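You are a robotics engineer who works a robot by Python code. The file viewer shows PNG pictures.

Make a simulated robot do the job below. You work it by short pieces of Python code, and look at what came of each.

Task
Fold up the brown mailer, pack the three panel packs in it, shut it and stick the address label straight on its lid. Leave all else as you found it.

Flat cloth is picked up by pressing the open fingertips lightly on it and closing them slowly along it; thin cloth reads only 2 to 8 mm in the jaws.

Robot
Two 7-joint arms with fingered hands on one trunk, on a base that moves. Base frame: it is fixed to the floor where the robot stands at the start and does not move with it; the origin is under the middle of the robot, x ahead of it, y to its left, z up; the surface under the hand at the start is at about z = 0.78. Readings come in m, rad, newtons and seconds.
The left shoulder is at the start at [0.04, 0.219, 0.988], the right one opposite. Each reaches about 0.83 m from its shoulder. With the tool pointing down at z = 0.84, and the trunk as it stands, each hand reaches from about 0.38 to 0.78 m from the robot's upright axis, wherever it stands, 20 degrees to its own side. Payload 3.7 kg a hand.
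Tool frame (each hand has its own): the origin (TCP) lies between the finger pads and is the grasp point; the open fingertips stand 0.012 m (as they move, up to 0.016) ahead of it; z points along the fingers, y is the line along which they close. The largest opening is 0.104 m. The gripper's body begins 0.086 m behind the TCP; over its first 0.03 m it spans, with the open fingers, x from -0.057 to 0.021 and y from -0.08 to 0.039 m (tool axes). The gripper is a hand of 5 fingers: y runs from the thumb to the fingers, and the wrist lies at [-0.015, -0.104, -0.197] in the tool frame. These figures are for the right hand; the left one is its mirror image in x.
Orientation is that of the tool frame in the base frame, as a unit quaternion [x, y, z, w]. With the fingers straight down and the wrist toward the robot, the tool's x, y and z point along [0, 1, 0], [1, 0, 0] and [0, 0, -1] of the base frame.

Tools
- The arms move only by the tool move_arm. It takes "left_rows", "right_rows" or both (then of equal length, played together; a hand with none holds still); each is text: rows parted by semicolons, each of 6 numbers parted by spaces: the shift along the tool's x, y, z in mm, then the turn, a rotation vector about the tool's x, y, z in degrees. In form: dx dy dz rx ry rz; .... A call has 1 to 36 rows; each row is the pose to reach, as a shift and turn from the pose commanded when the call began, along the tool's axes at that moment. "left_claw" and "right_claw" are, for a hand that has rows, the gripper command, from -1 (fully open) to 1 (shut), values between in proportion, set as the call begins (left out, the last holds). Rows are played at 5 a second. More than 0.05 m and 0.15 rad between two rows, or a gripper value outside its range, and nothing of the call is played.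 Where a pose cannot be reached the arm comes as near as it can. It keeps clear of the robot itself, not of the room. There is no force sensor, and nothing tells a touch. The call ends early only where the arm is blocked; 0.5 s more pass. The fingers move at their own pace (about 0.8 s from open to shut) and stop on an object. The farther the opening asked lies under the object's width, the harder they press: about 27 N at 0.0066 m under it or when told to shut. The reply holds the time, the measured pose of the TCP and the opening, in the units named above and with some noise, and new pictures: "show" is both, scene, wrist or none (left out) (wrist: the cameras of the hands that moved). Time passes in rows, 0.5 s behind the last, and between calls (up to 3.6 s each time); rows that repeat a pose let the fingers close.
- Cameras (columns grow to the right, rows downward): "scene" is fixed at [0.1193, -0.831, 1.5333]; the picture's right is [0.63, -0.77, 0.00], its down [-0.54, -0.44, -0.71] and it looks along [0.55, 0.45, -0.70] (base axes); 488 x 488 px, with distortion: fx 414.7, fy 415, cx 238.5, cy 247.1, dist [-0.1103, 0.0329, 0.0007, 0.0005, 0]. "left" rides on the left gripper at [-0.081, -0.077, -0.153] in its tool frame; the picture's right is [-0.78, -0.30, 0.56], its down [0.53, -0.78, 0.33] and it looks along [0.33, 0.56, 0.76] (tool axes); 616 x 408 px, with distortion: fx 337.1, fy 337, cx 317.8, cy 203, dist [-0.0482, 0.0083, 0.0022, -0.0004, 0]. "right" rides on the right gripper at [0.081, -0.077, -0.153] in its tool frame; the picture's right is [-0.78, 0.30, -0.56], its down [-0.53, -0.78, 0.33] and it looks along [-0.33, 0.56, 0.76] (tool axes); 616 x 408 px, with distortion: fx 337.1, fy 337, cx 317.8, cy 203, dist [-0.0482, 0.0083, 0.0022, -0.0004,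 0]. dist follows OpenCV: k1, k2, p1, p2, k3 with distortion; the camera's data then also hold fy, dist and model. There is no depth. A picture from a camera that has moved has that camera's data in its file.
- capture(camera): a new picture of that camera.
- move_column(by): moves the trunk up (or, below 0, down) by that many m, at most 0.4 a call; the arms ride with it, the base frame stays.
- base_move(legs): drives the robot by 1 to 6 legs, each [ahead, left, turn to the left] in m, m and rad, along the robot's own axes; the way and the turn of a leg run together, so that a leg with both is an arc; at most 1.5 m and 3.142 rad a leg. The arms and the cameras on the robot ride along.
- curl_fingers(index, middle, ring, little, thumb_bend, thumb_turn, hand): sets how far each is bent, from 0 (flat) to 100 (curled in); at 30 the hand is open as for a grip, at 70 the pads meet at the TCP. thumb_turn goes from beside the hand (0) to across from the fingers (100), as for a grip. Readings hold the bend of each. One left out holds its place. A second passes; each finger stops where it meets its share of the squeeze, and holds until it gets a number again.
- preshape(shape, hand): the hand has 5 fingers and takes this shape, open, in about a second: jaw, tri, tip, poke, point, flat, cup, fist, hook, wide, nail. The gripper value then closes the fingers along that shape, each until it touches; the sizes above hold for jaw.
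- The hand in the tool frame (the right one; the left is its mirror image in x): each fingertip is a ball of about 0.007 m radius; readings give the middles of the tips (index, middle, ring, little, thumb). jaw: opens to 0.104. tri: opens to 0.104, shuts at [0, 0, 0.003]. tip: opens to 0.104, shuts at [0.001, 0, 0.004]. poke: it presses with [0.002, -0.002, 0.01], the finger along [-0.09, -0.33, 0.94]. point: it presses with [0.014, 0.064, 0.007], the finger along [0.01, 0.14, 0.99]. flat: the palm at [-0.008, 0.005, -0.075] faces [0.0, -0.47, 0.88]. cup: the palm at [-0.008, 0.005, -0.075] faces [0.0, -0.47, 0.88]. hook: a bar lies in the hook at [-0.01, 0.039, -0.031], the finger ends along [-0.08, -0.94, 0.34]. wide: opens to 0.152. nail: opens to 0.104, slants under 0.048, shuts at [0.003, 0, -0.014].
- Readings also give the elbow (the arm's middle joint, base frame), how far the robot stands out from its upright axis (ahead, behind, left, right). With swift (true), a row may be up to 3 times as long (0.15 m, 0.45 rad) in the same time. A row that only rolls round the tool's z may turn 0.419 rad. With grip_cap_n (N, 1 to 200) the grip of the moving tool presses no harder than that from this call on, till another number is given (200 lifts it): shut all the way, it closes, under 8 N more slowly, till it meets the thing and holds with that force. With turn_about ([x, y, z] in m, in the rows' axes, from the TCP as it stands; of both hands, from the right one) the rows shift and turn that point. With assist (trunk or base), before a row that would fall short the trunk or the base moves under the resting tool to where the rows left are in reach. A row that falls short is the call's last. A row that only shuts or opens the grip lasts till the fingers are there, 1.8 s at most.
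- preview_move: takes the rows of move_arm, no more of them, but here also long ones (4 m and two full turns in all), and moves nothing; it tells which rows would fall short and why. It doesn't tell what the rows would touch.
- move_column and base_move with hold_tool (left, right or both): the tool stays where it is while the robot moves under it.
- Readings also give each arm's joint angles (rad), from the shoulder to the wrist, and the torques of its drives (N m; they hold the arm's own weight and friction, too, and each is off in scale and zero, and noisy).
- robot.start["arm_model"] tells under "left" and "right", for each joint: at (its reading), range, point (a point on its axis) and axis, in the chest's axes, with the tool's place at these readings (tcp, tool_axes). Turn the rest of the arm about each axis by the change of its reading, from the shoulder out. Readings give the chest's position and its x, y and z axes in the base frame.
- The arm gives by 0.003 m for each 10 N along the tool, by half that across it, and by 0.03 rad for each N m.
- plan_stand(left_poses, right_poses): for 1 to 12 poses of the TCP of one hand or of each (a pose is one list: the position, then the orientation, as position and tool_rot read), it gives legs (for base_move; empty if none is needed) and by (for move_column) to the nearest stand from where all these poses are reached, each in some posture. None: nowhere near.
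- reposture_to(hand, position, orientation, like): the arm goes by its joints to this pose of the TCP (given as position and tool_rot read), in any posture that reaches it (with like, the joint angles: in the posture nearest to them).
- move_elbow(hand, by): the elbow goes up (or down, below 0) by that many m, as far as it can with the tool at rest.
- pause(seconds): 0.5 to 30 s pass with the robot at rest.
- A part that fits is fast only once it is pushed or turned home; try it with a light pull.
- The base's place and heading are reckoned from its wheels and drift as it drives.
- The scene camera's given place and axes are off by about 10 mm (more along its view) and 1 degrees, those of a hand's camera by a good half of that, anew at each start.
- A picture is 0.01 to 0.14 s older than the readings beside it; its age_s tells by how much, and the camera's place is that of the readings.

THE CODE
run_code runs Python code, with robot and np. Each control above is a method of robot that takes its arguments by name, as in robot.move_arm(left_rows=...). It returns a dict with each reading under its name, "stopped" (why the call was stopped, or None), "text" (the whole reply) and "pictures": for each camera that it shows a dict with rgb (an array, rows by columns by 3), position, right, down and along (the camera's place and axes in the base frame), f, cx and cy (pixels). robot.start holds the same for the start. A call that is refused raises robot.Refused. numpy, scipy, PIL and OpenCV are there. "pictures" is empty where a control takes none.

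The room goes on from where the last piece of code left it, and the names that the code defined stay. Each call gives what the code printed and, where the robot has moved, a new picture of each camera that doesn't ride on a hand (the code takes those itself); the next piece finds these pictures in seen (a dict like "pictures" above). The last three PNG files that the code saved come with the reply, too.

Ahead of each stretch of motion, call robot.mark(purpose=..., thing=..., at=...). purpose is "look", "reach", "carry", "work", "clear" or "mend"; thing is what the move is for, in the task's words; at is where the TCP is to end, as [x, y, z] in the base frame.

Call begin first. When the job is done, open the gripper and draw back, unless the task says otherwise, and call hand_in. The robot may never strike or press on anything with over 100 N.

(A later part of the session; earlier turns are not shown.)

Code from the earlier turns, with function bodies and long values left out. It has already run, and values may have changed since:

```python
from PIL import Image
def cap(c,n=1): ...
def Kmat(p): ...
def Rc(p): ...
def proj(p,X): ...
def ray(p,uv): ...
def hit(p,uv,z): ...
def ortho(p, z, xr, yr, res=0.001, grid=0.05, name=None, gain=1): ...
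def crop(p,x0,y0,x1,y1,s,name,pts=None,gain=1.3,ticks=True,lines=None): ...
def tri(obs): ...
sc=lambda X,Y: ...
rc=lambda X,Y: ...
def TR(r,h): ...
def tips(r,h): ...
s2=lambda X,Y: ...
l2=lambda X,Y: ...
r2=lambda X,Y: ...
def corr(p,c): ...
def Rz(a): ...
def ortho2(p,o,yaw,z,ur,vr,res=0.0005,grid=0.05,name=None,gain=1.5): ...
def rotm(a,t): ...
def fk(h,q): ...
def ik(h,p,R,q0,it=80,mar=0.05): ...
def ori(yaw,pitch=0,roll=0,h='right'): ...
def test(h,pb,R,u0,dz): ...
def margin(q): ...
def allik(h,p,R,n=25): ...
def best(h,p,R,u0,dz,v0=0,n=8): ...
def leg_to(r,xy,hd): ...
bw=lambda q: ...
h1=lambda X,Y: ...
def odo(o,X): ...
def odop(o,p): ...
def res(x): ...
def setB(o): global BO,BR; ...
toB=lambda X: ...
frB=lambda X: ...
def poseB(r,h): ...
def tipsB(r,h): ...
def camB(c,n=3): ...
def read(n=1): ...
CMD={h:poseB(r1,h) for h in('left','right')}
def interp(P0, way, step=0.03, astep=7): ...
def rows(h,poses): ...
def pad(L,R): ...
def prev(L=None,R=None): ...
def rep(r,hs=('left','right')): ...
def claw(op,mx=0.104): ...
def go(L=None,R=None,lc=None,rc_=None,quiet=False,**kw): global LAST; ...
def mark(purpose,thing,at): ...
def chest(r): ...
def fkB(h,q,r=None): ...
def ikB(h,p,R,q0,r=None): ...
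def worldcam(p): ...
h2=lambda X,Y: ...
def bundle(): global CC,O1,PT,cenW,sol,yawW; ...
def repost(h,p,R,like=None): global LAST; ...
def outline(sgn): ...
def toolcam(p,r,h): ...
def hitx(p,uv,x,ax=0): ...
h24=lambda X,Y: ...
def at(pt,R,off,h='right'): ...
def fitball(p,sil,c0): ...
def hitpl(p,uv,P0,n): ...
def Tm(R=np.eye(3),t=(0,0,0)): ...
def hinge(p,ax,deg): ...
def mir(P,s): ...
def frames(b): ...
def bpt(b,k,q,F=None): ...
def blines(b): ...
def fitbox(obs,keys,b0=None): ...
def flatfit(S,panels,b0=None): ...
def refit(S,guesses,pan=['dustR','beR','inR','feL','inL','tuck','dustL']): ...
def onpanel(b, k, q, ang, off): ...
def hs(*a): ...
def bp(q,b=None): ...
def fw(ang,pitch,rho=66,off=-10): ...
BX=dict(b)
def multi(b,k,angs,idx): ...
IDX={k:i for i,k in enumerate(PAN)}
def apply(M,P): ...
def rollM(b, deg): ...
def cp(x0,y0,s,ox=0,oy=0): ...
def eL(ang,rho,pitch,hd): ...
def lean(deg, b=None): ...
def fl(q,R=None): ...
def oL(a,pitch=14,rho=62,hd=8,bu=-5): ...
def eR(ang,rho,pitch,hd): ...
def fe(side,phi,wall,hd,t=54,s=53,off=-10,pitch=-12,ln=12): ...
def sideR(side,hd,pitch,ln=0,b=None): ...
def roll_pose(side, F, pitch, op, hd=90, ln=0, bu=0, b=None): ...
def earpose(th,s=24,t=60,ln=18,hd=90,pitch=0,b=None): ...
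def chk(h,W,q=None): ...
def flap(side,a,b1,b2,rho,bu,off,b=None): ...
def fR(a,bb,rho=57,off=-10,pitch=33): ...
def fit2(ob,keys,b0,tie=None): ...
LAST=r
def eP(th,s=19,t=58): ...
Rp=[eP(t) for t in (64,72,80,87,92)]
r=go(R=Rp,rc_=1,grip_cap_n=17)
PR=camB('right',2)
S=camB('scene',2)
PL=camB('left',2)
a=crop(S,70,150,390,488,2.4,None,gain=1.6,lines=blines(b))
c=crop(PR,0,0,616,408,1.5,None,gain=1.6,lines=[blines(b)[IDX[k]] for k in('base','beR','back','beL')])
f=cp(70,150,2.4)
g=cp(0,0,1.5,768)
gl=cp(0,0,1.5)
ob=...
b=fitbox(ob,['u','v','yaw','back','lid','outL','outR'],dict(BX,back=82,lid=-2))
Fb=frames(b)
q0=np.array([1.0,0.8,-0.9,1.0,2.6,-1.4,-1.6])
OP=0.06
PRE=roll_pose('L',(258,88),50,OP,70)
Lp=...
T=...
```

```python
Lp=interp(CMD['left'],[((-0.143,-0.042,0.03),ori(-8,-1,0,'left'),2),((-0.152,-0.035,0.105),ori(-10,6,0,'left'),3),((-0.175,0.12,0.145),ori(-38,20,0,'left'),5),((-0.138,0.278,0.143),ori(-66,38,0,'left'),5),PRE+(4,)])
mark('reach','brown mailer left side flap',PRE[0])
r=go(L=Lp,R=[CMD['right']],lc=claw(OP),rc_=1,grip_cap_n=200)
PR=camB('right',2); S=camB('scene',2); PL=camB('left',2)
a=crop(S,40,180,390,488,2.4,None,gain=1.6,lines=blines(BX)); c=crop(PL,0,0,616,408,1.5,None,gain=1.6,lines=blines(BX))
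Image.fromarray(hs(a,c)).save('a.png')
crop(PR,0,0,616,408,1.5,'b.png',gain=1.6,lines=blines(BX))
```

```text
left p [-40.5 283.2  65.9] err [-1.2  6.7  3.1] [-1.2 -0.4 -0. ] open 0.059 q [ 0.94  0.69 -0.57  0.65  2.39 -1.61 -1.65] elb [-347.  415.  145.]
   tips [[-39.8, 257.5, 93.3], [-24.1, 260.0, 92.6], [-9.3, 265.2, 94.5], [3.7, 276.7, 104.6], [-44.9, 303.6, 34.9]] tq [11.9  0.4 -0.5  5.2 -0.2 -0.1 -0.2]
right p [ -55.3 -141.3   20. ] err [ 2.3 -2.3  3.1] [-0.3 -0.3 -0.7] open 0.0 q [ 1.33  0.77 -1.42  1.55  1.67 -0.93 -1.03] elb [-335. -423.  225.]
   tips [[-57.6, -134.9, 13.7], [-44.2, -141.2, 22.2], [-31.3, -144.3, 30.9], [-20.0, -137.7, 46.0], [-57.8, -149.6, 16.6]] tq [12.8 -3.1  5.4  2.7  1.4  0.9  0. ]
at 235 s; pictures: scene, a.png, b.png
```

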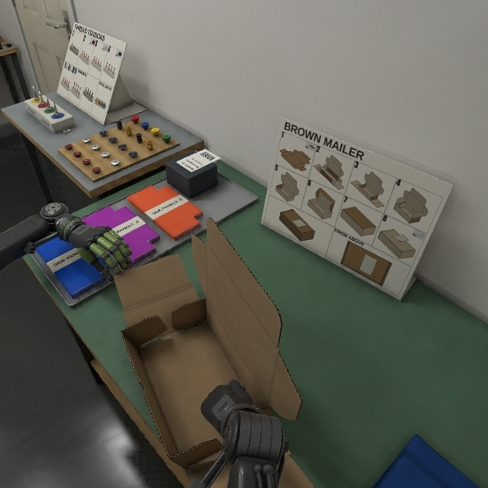

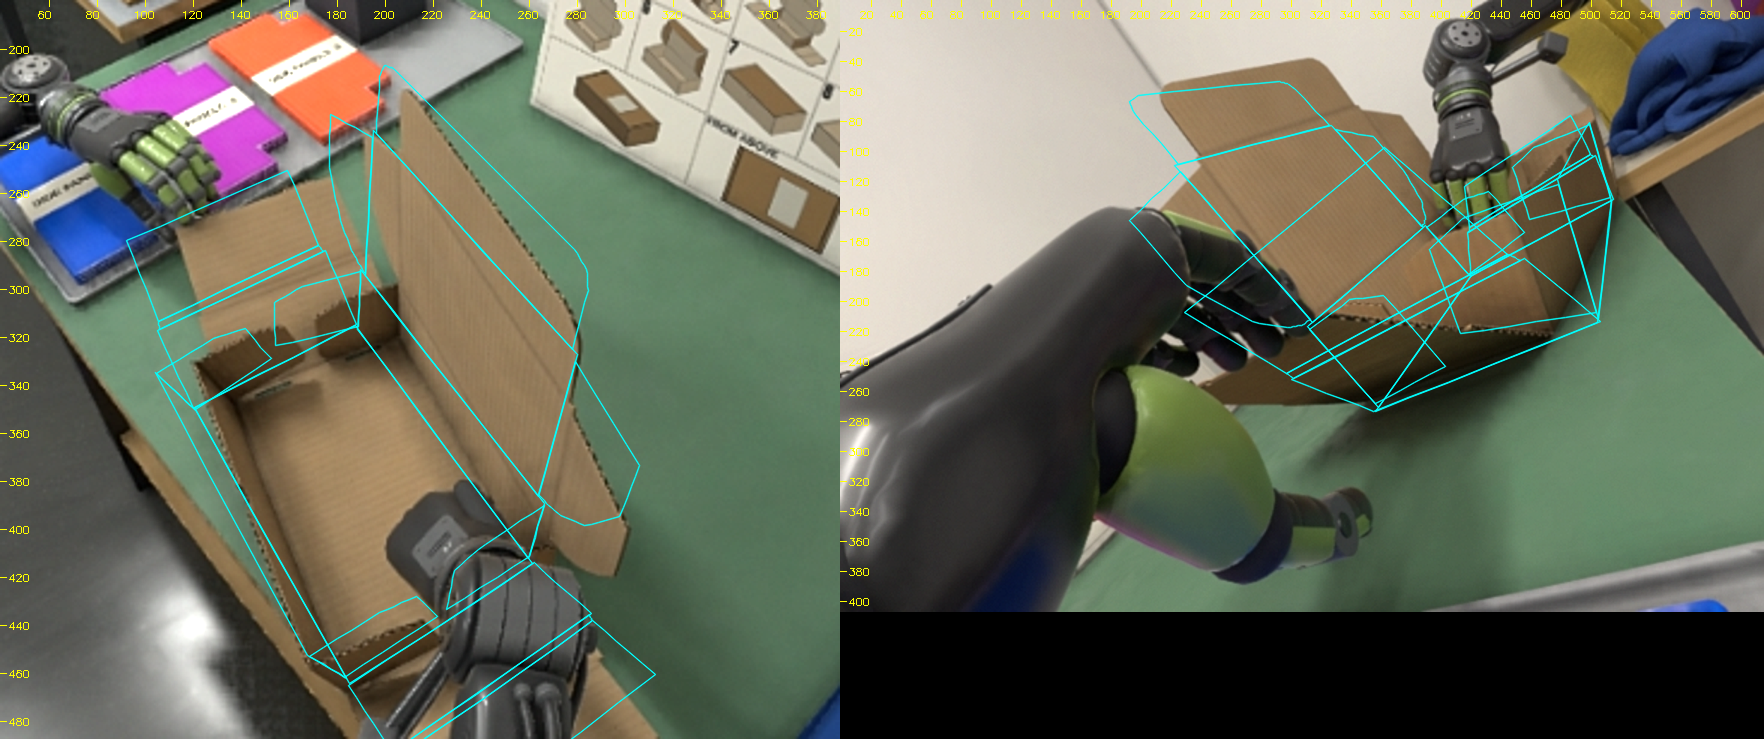

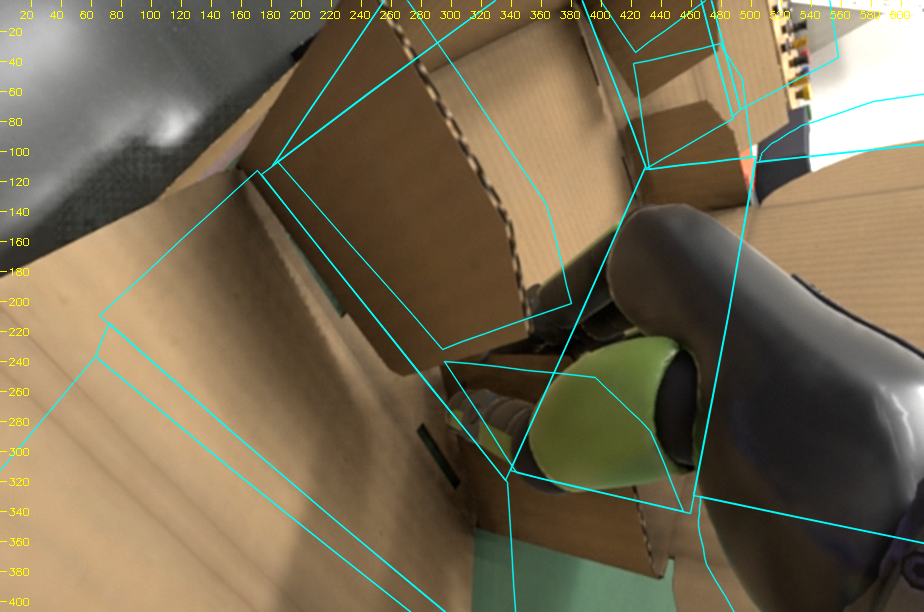

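```python
f=cp(40,180,2.4); g=cp(0,0,1.5); gl=cp(0,0,1.5,840)
ob=[(S,'base',q,f(*p)) for q,p in [((26.3,131.3),(346,358)),((60,131.3),(379,347)),((-26.3,131.3),(291,384)),((-60,131.3),(255,396))]]
ob+=[(S,'inL',(75.5,298),f(337,179)),(S,'inL',(-75.5,298),f(176,228)),(S,'dustR',(286,-196),f(630,529)),(S,'back',(158,130),f(398,287)),(S,'front',(-158.5,134),f(195,362))]
ob+=[(PR,'base',(26.3,-131.3),g(421,427)),(PR,'base',(60,-131.3),g(459,488)),(PR,'back',(158,-132),g(664,576)),(PR,'base',(-82,-137),g(241,169)),(PR,'back',(158,130),g(750,205))]
ob+=[(PL,'inL',(-75.5,298),gl(1552,334))]
b=fitbox(ob,['u','v','yaw','z','roll','tilt','back','lid','outL','front'],dict(BX,yaw=-17,u=-45,v=-20))
b['beR']=100
Fb=frames(b); T=np.linalg.inv(Fb['base']); print([((T[:3,:3]@p+T[:3,3])*1000).round(1) for p in list(tipsB(LAST,'right'))+[poseB(LAST,'right')[0]]])
a=crop(S,40,180,390,488,2.4,None,gain=1.6,lines=blines(b)); c=crop(PR,0,0,616,408,1.5,None,gain=1.6,lines=blines(b))
Image.fromarray(hs(a,c)).save('a.png'); crop(PL,100,0,616,300,2.5,'b.png',gain=1.6,lines=blines(b))
```

```text
{'u': np.float64(-52.8), 'v': np.float64(-25.9), 'yaw': np.float64(-14.9), 'z': np.float64(1.6), 'roll': np.float64(-0.5), 'tilt': np.float64(2.6), 'back': np.float64(89.0), 'lid': np.float64(1.8), 'outL': np.float64(26.5), 'front': np.float64(75.7)} res [-0.4, 2.2, 0.1, 1.4, -0.5, 0.2, -0.7, 0.9, -2.6, 1.7, -0.1, 1.7, -0.3, -0.6, 0.8, 0.1, -0.5, -1.2, 0.9, 1.8, 0.1, -0.3, -0.2, -3.5, -2.1, 0.2, 1.7, 1.7, -146.7, 0.1]
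[array([  22.8, -106.7,   12.3]), array([  37. , -109.3,   21.4]), array([  49.9, -109.1,   30.8]), array([ 58.3, -99.9,  46.3]), array([  26.3, -121. ,   15.2]), array([  26.4, -112.3,   18.8])]
at 235 s; pictures: a.png, b.png
```

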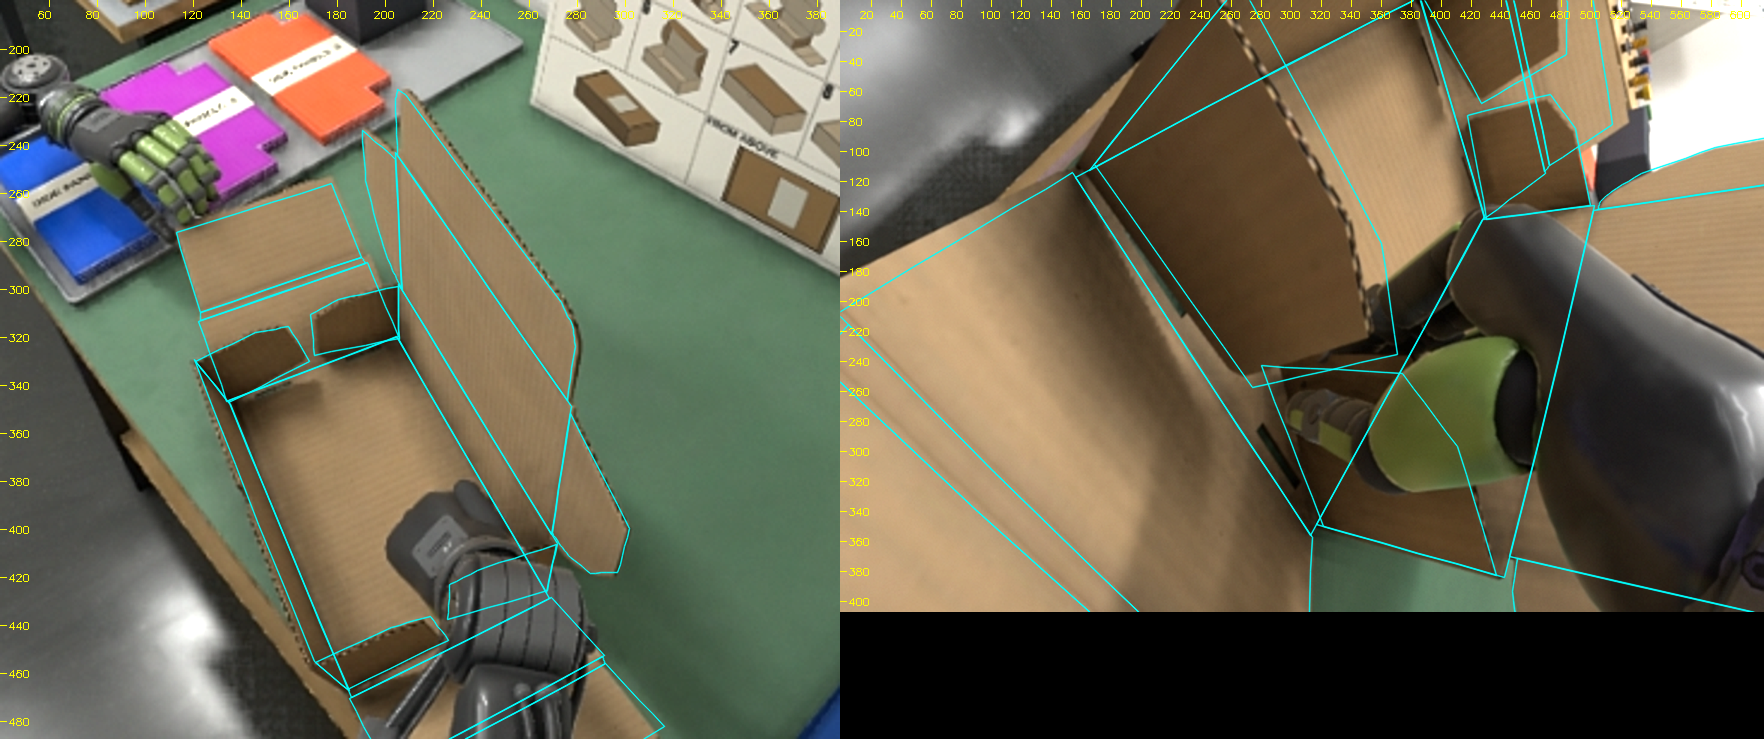

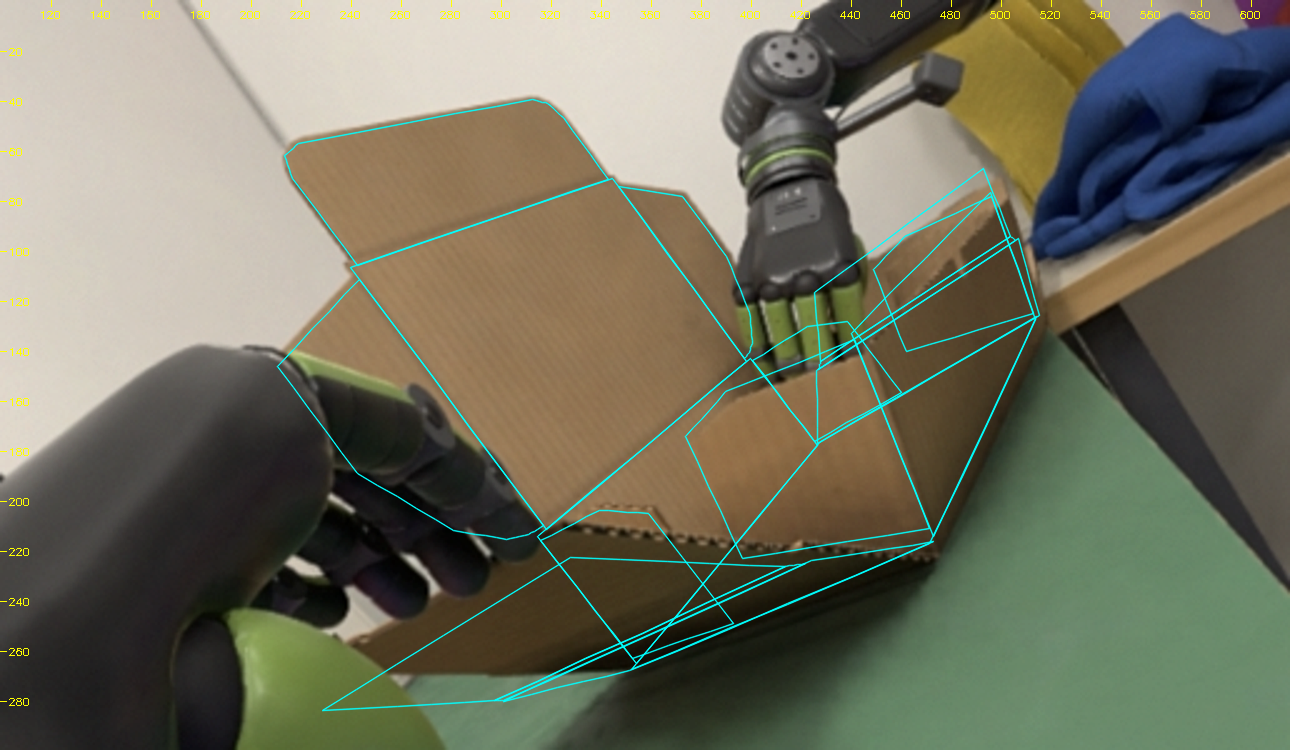

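```python
gb=cp(100,0,2.5)
ob2=ob[:-1]+[(PL,'inL',(-75.5,298),gb(548,526)),(PL,'outL',(-82,139),gb(932,552)),(PL,'lid',(317,126),gb(352,266)),(PL,'lid',(317,-126),gb(612,178)),(PL,'back',(158,-132),gb(750,358)),(PL,'front',(-158.5,134),gb(858,352))]
b=fit2(ob2,['u','v','yaw','z','roll','tilt','back','lid','outL','topL','front'],b,{'inL':'topL'})
print(bpt(b,'inL',[(-75,298),(0,298),(75,298)])*1000)
r=robot.pause(seconds=0.5) if False else LAST
Fb=frames(b); T=np.linalg.inv(Fb['inL']); print([((T[:3,:3]@p+T[:3,3])*1000).round(1) for p in tipsB(LAST,'left')])
print(poseB(LAST,'left')[0]*1000, PL['position']*1000, (CMD['left'][0]+CMD['left'][1]@np.array([-0.081,-0.077,-0.153]))*1000)
a=crop(S,80,220,220,340,6,None,gain=1.6,lines=[blines(b)[IDX[k]] for k in('outL','inL')],pts=tipsB(LAST,'left')); c=crop(PL,200,140,400,300,4.5,None,gain=2,lines=[blines(b)[IDX[k]] for k in('outL','inL')],pts=tipsB(LAST,'left'))
Image.fromarray(hs(a,c)).save('a.png')
```

```text
{'u': -51.2, 'v': -25.3, 'yaw': -15.4, 'z': 0.2, 'roll': -0.6, 'tilt': 1.9, 'back': 89.1, 'lid': 1.4, 'outL': 34.9, 'topL': -0.0, 'front': 73.8} res [0.5, 1.9, 1.1, 1.0, 0.5, -0.2, 0.3, 0.5, -0.8, -0.2, 1.0, 0.1, -1.8, -0.4, 1.4, -0.1, -0.8, -0.8, 0.9, 0.9, 0.2, -0.8, -0.6, -5.3, -0.8, 0.1, 1.3, 2.9, 2.0, -0.2, -1.0, 0.0, -0.7, 1.1, 0.1, -0.5, 0.0, 0.3, -0.4, -4.3]
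[[-48.768 254.456  90.957]
 [ 23.494 234.537  88.435]
 [ 95.757 214.618  85.912]]
[array([-67.2, 303.9,  -0.8]), array([-52.8, 309.2,  -4.8]), array([-40. , 317.9,  -7.9]), array([-30.8, 335.8,  -7.4]), array([-82.4, 306.2, -73.9])]
[-40.481 283.209  65.946] [-150.974  425.245  106.766] [-152.057  423.538  102.231]
at 235 s; pictures: a.png
```

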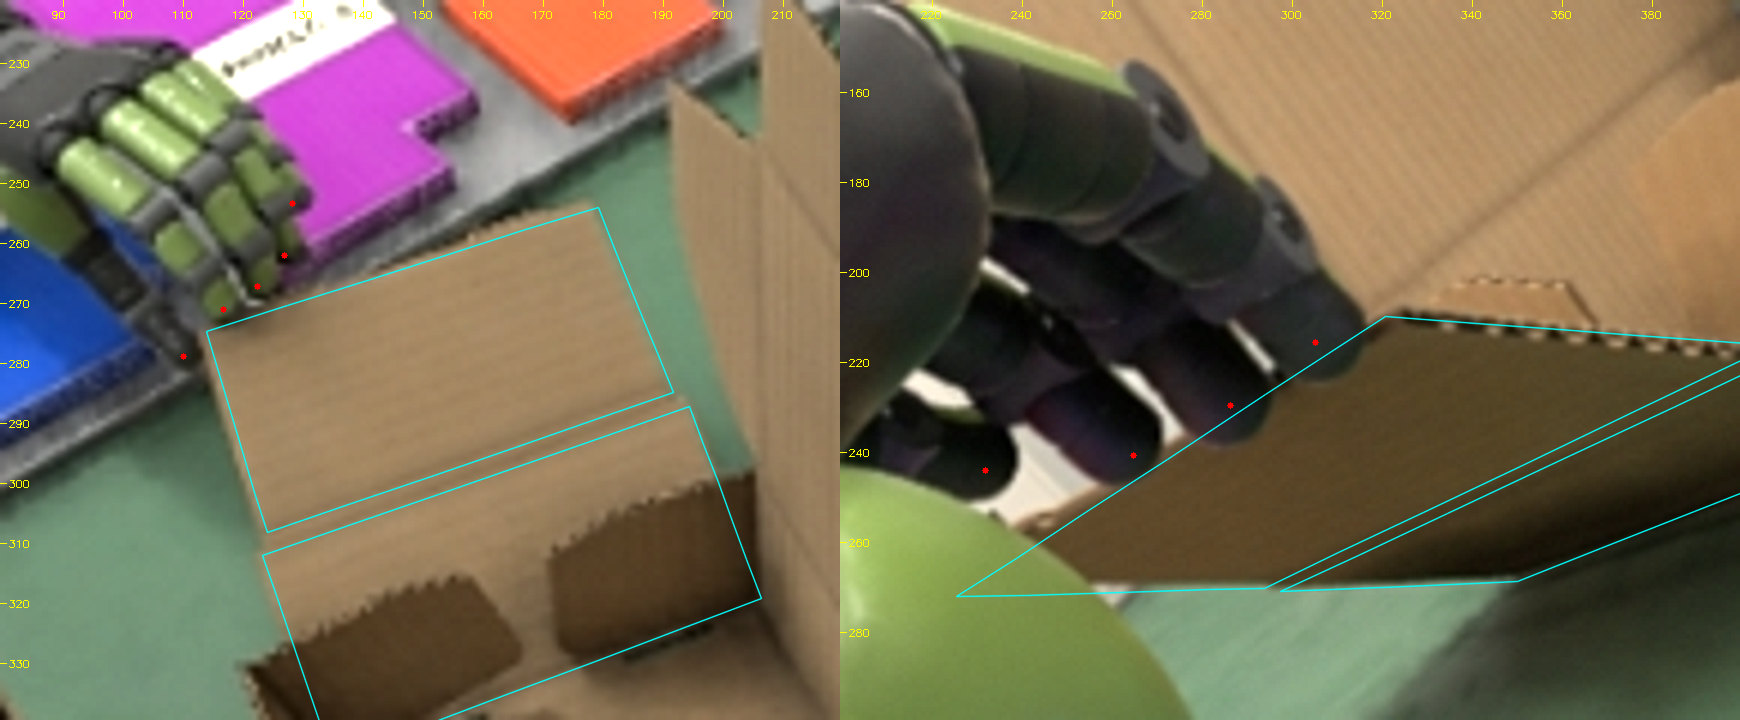

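```python
mark('mend','brown mailer left side flap',CMD['left'][0]+[0.055,0.03,0])
xy0=np.array(LAST['robot x, y, heading'])
r=robot.base_move(legs=[[0,0.03,0],[0.055,0,0]],hold_tool='right'); LAST=r
print(r['stopped'],r['robot x, y, heading'],toB(np.r_[r['robot x, y, heading'][:2],0])*1000)
rep(r)
PR=camB('right',2); S=camB('scene',3); PL=camB('left',2)
b=dict(b,outL=48,topL=3,inL=3)
a=crop(S,40,180,390,488,2.4,None,gain=1.6,lines=blines(b)); c=crop(PR,0,0,616,408,1.5,None,gain=1.6,lines=blines(b))
Image.fromarray(hs(a,c)).save('a.png'); crop(PL,100,0,616,340,2.5,'b.png',gain=1.6,lines=blines(b))
```

```text
None [-0.1049, -0.3769, -0.144] [-551.055   35.504 -784.354]
left p [ 13.  307.4  62.6] err [52.3 30.9 -0.2] [-0.  -0.1 -0.1] open 0.0595 q [ 0.93  0.69 -0.58  0.68  2.38 -1.59 -1.65] elb [-298.  447.  143.]
   tips [[12.4, 279.6, 88.7], [29.5, 283.7, 88.7], [44.3, 288.8, 90.6], [57.4, 300.1, 101.0], [8.8, 328.7, 32.2]] tq [15.1  7.9  2.   4.1  1.5 -0.2 -0.2]
right p [ -56.9 -140.    19.6] err [ 0.7 -1.   2.7] [ 0.1 -0.2 -0.2] open 0.0 q [ 1.31  0.96 -1.43  1.8   1.65 -0.9  -0.98] elb [-325. -433.  233.]
   tips [[-60.8, -134.5, 12.7], [-46.2, -139.0, 21.3], [-32.1, -142.9, 30.3], [-21.7, -136.2, 45.6], [-57.4, -148.4, 16.4]] tq [10.6  0.5  4.9  0.4  0.4  0.3  0. ]
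at 238 s; pictures: scene, a.png, b.png
```

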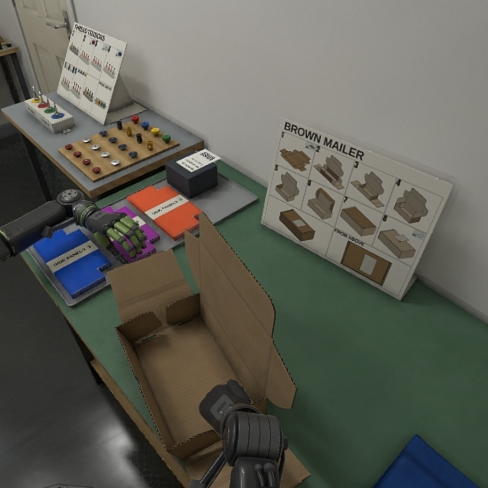

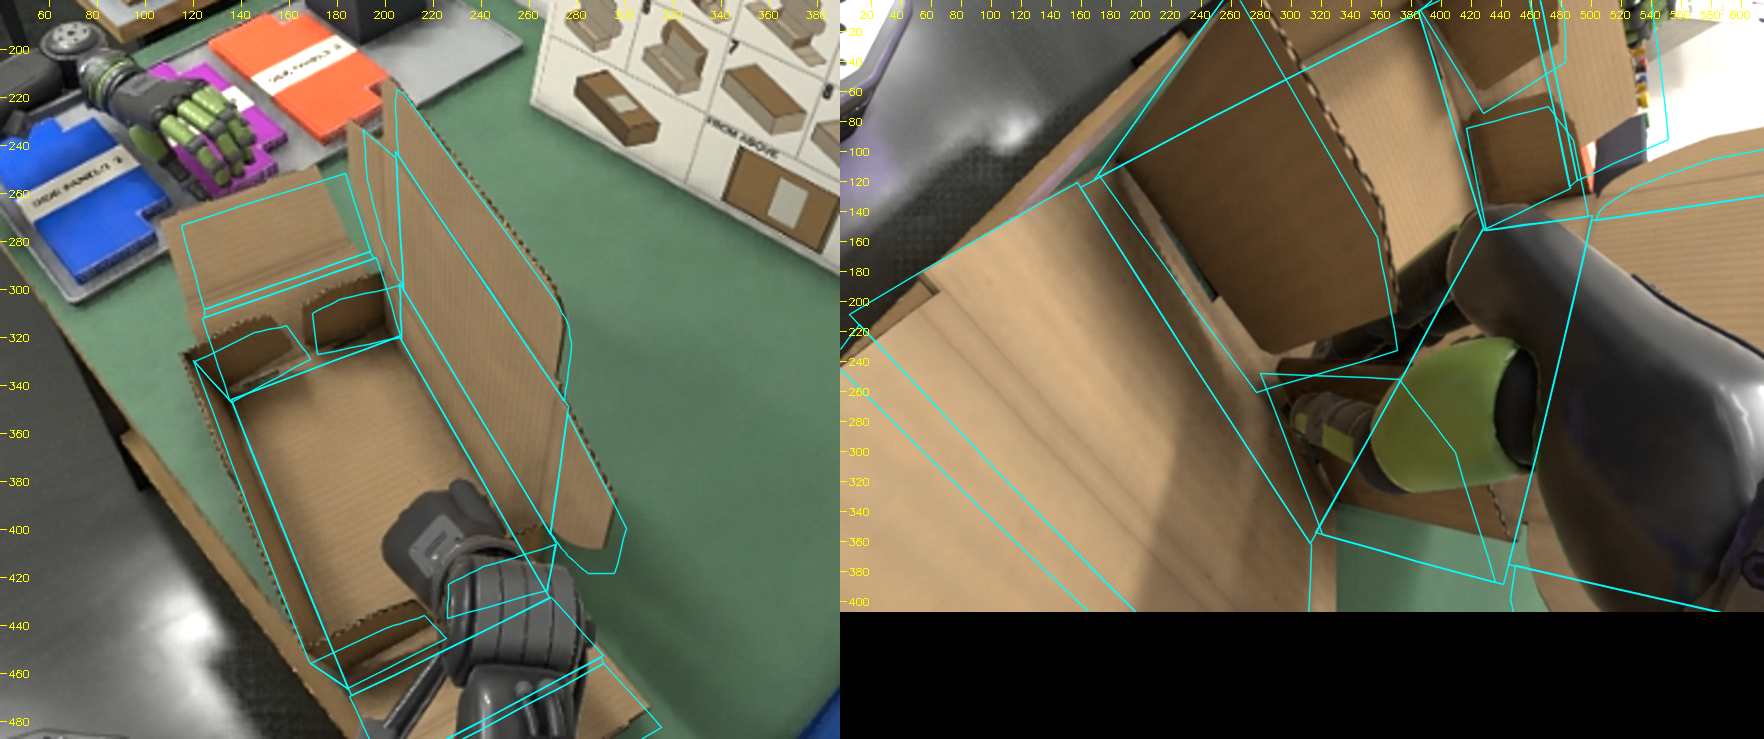

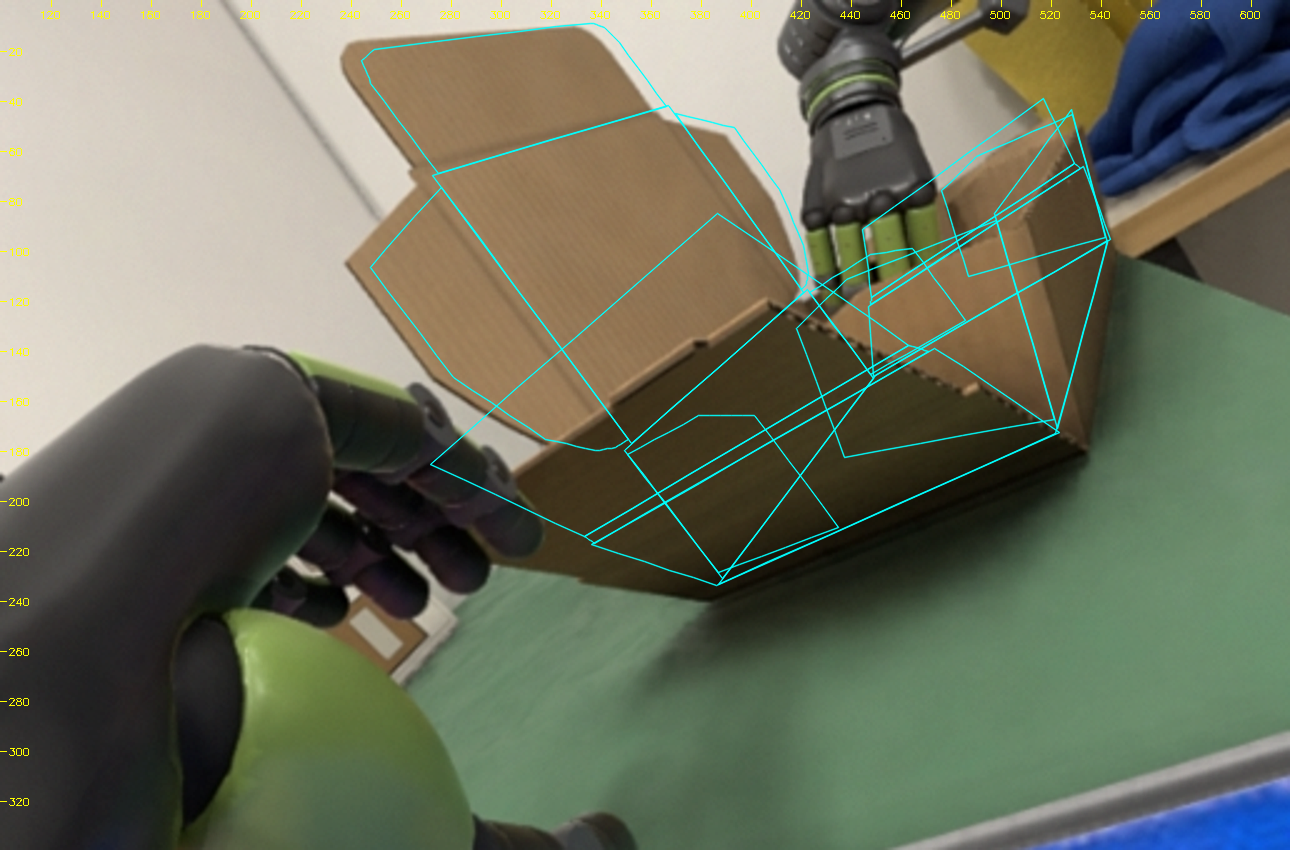

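```python
CMD['left']=poseB(LAST,'left')
f=cp(40,180,2.4); g=cp(0,0,1.5,840); gb=cp(100,0,2.5)
ob=[(S,'inL',(75.5,298),f(316,166)),(S,'inL',(-75.5,298),f(161,222)),(S,'dustR',(286,-196),f(613,504)),(S,'back',(158,130),f(385,272)),(S,'front',(-158.5,134),f(180,354)),(S,'dustL',(286,196),f(349,117)),(S,'inR',(75.5,-298),f(650,706))]
ob+=[(PR,'back',(158,-132),g(1517,543)),(PR,'base',(-82,-137),g(1114,163)),(PR,'back',(158,130),g(1594,197)),(PR,'outR',(-82,-215),g(921,277))]
ob+=[(PL,'inL',(-75.5,298),gb(767,298)),(PL,'outL',(-82,139),gb(1086,448)),(PL,'outL',(82,139),gb(712,597)),(PL,'outL',(82,215),gb(578,579)),(PL,'outL',(-82,215),gb(977,386)),(PL,'lid',(317,126),gb(412,174)),(PL,'lid',(317,-126),gb(660,115)),(PL,'dustL',(286,196),gb(345,263)),(PL,'front',(-158.5,134),gb(1028,226)),(PL,'front',(-158.5,-134),gb(1080,128)),(PL,'dustR',(286,-196),gb(724,134))]
b=fit2(ob,['u','v','yaw','z','roll','tilt','back','lid','outL','topL','front','outR'],dict(b,v=-10),{'inL':'topL'})
Fb=frames(b); T=np.linalg.inv(Fb['base']); print([((T[:3,:3]@p+T[:3,3])*1000).round(1) for p in list(tipsB(LAST,'right'))]); print([((T[:3,:3]@p+T[:3,3])*1000).round(1) for p in list(tipsB(LAST,'left'))])
b['beR']=92
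a=crop(S,40,180,390,488,2.4,None,gain=1.6,lines=blines(b)); c=crop(PR,0,0,616,408,1.5,None,gain=1.6,lines=blines(b))
Image.fromarray(hs(a,c)).save('a.png'); crop(PL,100,0,616,340,2.5,'b.png',gain=1.6,lines=blines(b))
```

```text
{'u': -50.4, 'v': -7.9, 'yaw': -13.8, 'z': -2.0, 'roll': -0.1, 'tilt': -0.0, 'back': 84.6, 'lid': 4.8, 'outL': 40.3, 'topL': -0.1, 'front': 73.9, 'outR': 27.3} res [-0.1, 0.2, -0.6, 0.5, 0.2, -1.1, 1.4, 0.3, -0.8, 0.7, -1.3, 0.4, -1.0, 0.7, -0.6, -5.4, -2.2, 0.6, 0.5, 2.5, 0.2, 0.0, -0.1, -0.0, -0.6, 0.6, -1.1, 0.8, 2.1, -0.5, -0.0, 0.3, 0.2, -1.3, -1.6, -2.1, -0.2, 0.7, -1.0, -4.1, -0.2, -3.4, -0.7, 0.3]
[array([  20.1, -125.4,   14.4]), array([  35.4, -126.3,   22.9]), array([  49.9, -126.8,   32. ]), array([  58.6, -117.8,   47.3]), array([  26.7, -138.1,   18. ])]
[array([ -7.5, 294. ,  91.4]), array([  8.1, 302.1,  91.5]), array([ 21.2, 310.6,  93.4]), array([ 31.3, 324.6, 103.8]), array([-22.7, 341. ,  35.1])]
at 238 s; pictures: a.png, b.png
```

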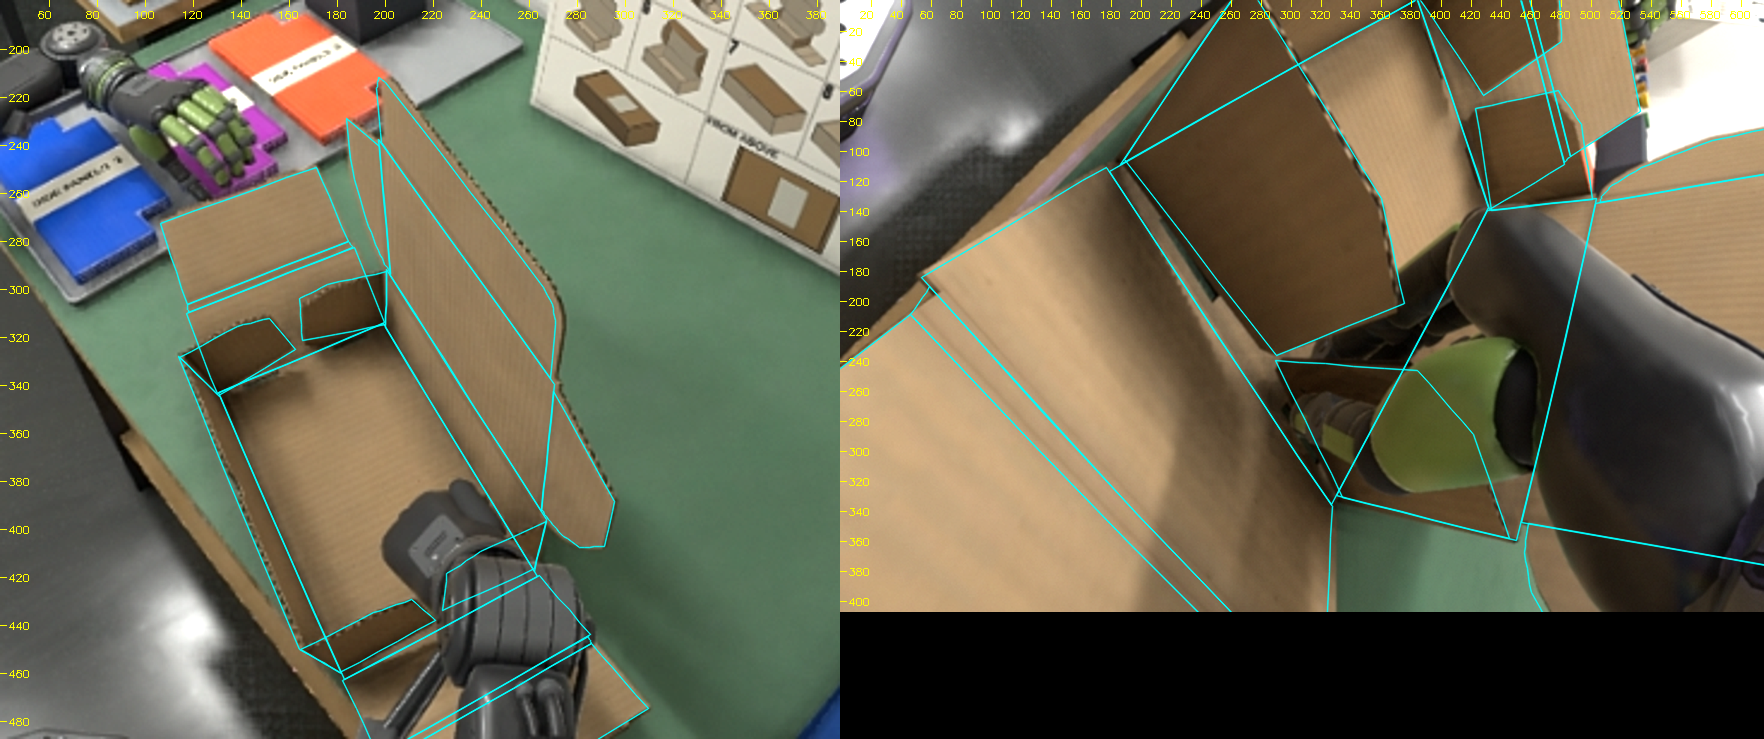

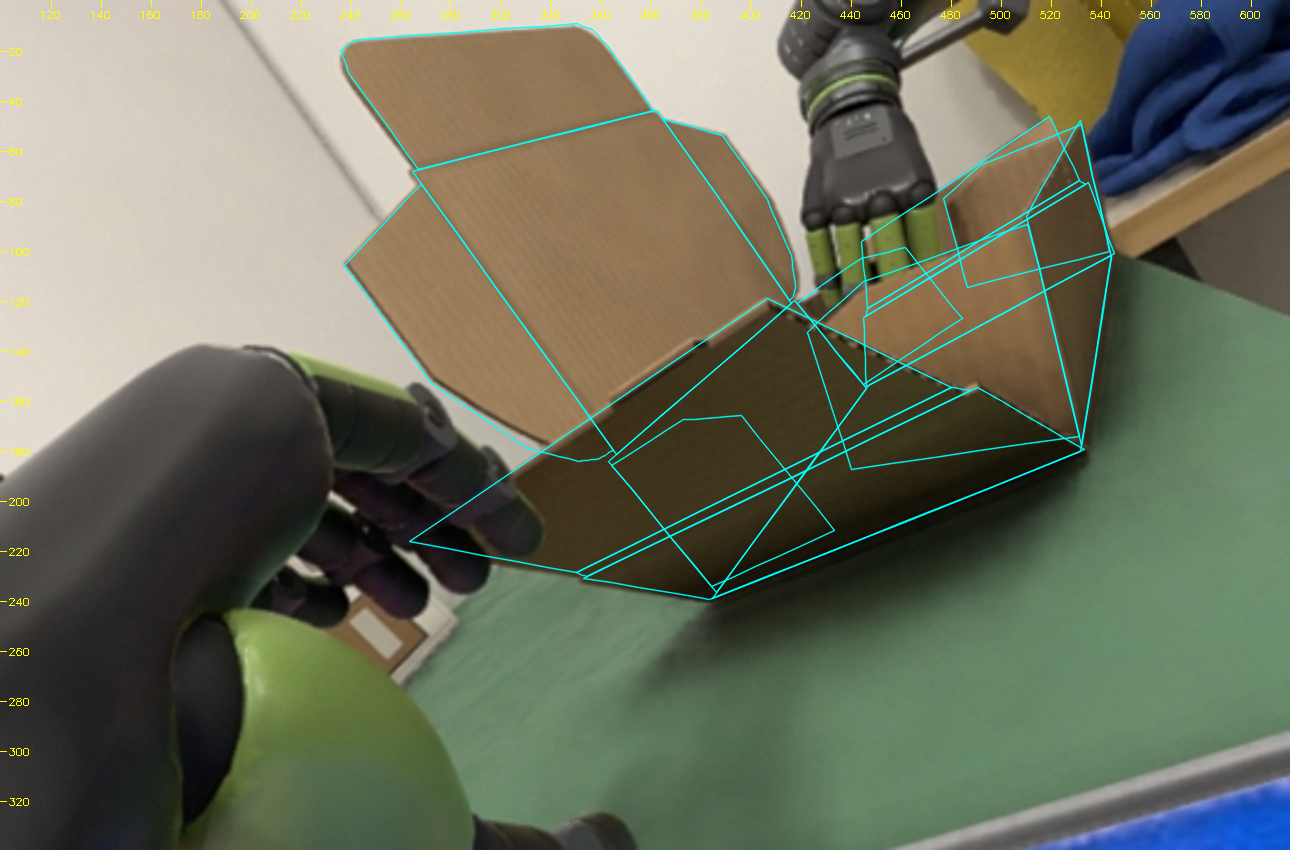

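```python
BX.update(u=b['u'],v=b['v'],yaw=b['yaw'],back=87,lid=2,outL=40,topL=0,inL=0,outR=27,front=74,beR=92,z=0,roll=0,tilt=0); yb=BX['yaw']
seq=[((272,80),50,72),((248,79),50,78),((226,97),50,80),((200,114),50,82),((172,125),49,84),((142,130),48,86)]
Lp=interp(CMD['left'],[roll_pose('L',F,p,OP,hd,bu=0) for F,p,hd in seq],step=0.04)
chk('left',Lp+[roll_pose('L',F,p,OP,hd) for F,p,hd in [((118,123),48,88),((102,110),47,90),((95,92),42,90)]]+[roll_pose('L',(122,35),0,0.013,95)]); prev(L=Lp)
```

```text
[  7. 295.  59.] [ 0.95  0.66 -0.6   0.66  2.37 -1.64 -1.66] e 0.0001 m 0.37 elb [-289.  438.  142.]
[  1. 283.  55.] [ 0.97  0.63 -0.62  0.62  2.35 -1.69 -1.68] e 0.0001 m 0.31 elb [-281.  429.  144.]
[ -1. 261.  54.] [ 1.05  0.54 -0.66  0.48  2.32 -1.8  -1.73] e 0.0001 m 0.21 elb [-259.  405.  154.]
[ -6. 240.  72.] [ 1.02  0.56 -0.65  0.63  2.34 -1.75 -1.64] e 0.0000 m 0.26 elb [-264.  409.  149.]
[-11. 215.  89.] [ 1.    0.56 -0.65  0.76  2.35 -1.69 -1.56] e 0.0000 m 0.31 elb [-267.  410.  145.]
[-17. 188. 100.] [ 1.    0.55 -0.66  0.86  2.34 -1.64 -1.5 ] e 0.0000 m 0.36 elb [-266.  407.  144.]
[-23. 160. 106.] [ 1.    0.52 -0.68  0.93  2.32 -1.6  -1.46] e 0.0000 m 0.41 elb [-262.  400.  141.]
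[-27. 137.  99.] [ 1.    0.48 -0.7   0.93  2.31 -1.59 -1.47] e 0.0000 m 0.42 elb [-258.  388.  137.]
[-30. 122.  86.] [ 1.    0.44 -0.73  0.9   2.29 -1.6  -1.5 ] e 0.0000 m 0.40 elb [-253.  376.  136.]
[-31. 117.  71.] [ 1.01  0.45 -0.76  0.94  2.23 -1.57 -1.49] e 0.0000 m 0.44 elb [-253.  378.  137.]
[-27. 127.  40.] [ 1.25  0.45 -1.1   1.16  1.78 -1.54 -1.24] e 0.0001 m 0.47 elb [-227.  373.  195.]
every row is in reach
left fingertips at the last pose, as now bent (base frame): [[0.422, -0.352, 0.914], [0.438, -0.357, 0.914], [0.455, -0.36, 0.917], [0.471, -0.358, 0.927], [0.443, -0.306, 0.859]]
at 238 s; pictures: scene
```

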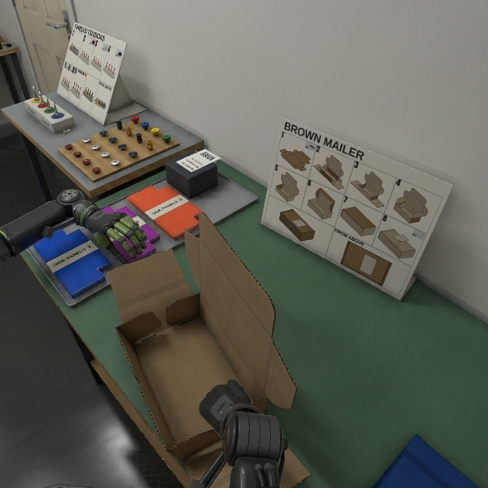

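```python
seq=[((272,82),50,68),((250,80),50,70),((228,97),50,74),((201,114),50,78),((172,125),49,82),((142,130),48,85)]
Lp=interp(CMD['left'],[roll_pose('L',F,p,OP,hd,bu=0) for F,p,hd in seq],step=0.04)
mark('work','brown mailer left side wall',roll_pose('L',(122,35),0,0.013,95)[0])
r=go(L=Lp); rep(r,['right'])
PR=camB('right',2); S=camB('scene',3); PL=camB('left',2)
b=dict(BX,outL=86,topL=11,inL=11,beL=88)
a=crop(S,40,180,390,488,2.4,None,gain=1.6,lines=blines(b)); c=crop(PR,0,0,616,408,1.5,None,gain=1.6,lines=blines(b))
Image.fromarray(hs(a,c)).save('a.png'); crop(PL,100,0,616,408,2.2,'b.png',gain=1.6,lines=blines(b))
```

```text
left p [-21.5 158.8 104.9] err [ 1.6 -0.9 -0.9] [ 0.   0.3 -0.3] open 0.0594 q [ 0.99  0.53 -0.67  0.95  2.32 -1.58 -1.45] elb [-266.  400.  140.]
   tips [[-31.6, 133.3, 129.4], [-14.3, 129.9, 130.0], [1.3, 129.5, 131.8], [17.6, 135.0, 142.4], [-18.0, 181.3, 75.3]] tq [15.3  4.8  2.8  4.2  1.7  0.1 -0.2]
right p [ -56.6 -139.3   22.5] err [ 1.1 -0.3  5.6] [ 0.2 -0.2 -0.3] open 0.0 q [ 1.31  0.96 -1.43  1.8   1.65 -0.9  -0.98] elb [-326. -436.  232.]
   tips [[-61.2, -134.3, 15.6], [-45.8, -139.0, 23.7], [-32.2, -142.3, 31.9], [-21.3, -135.7, 48.5], [-55.8, -147.6, 19.9]] tq [11.9  1.4  5.6  0.6  0.2  0.6 -0. ]
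at 240 s; pictures: scene, a.png, b.png
```

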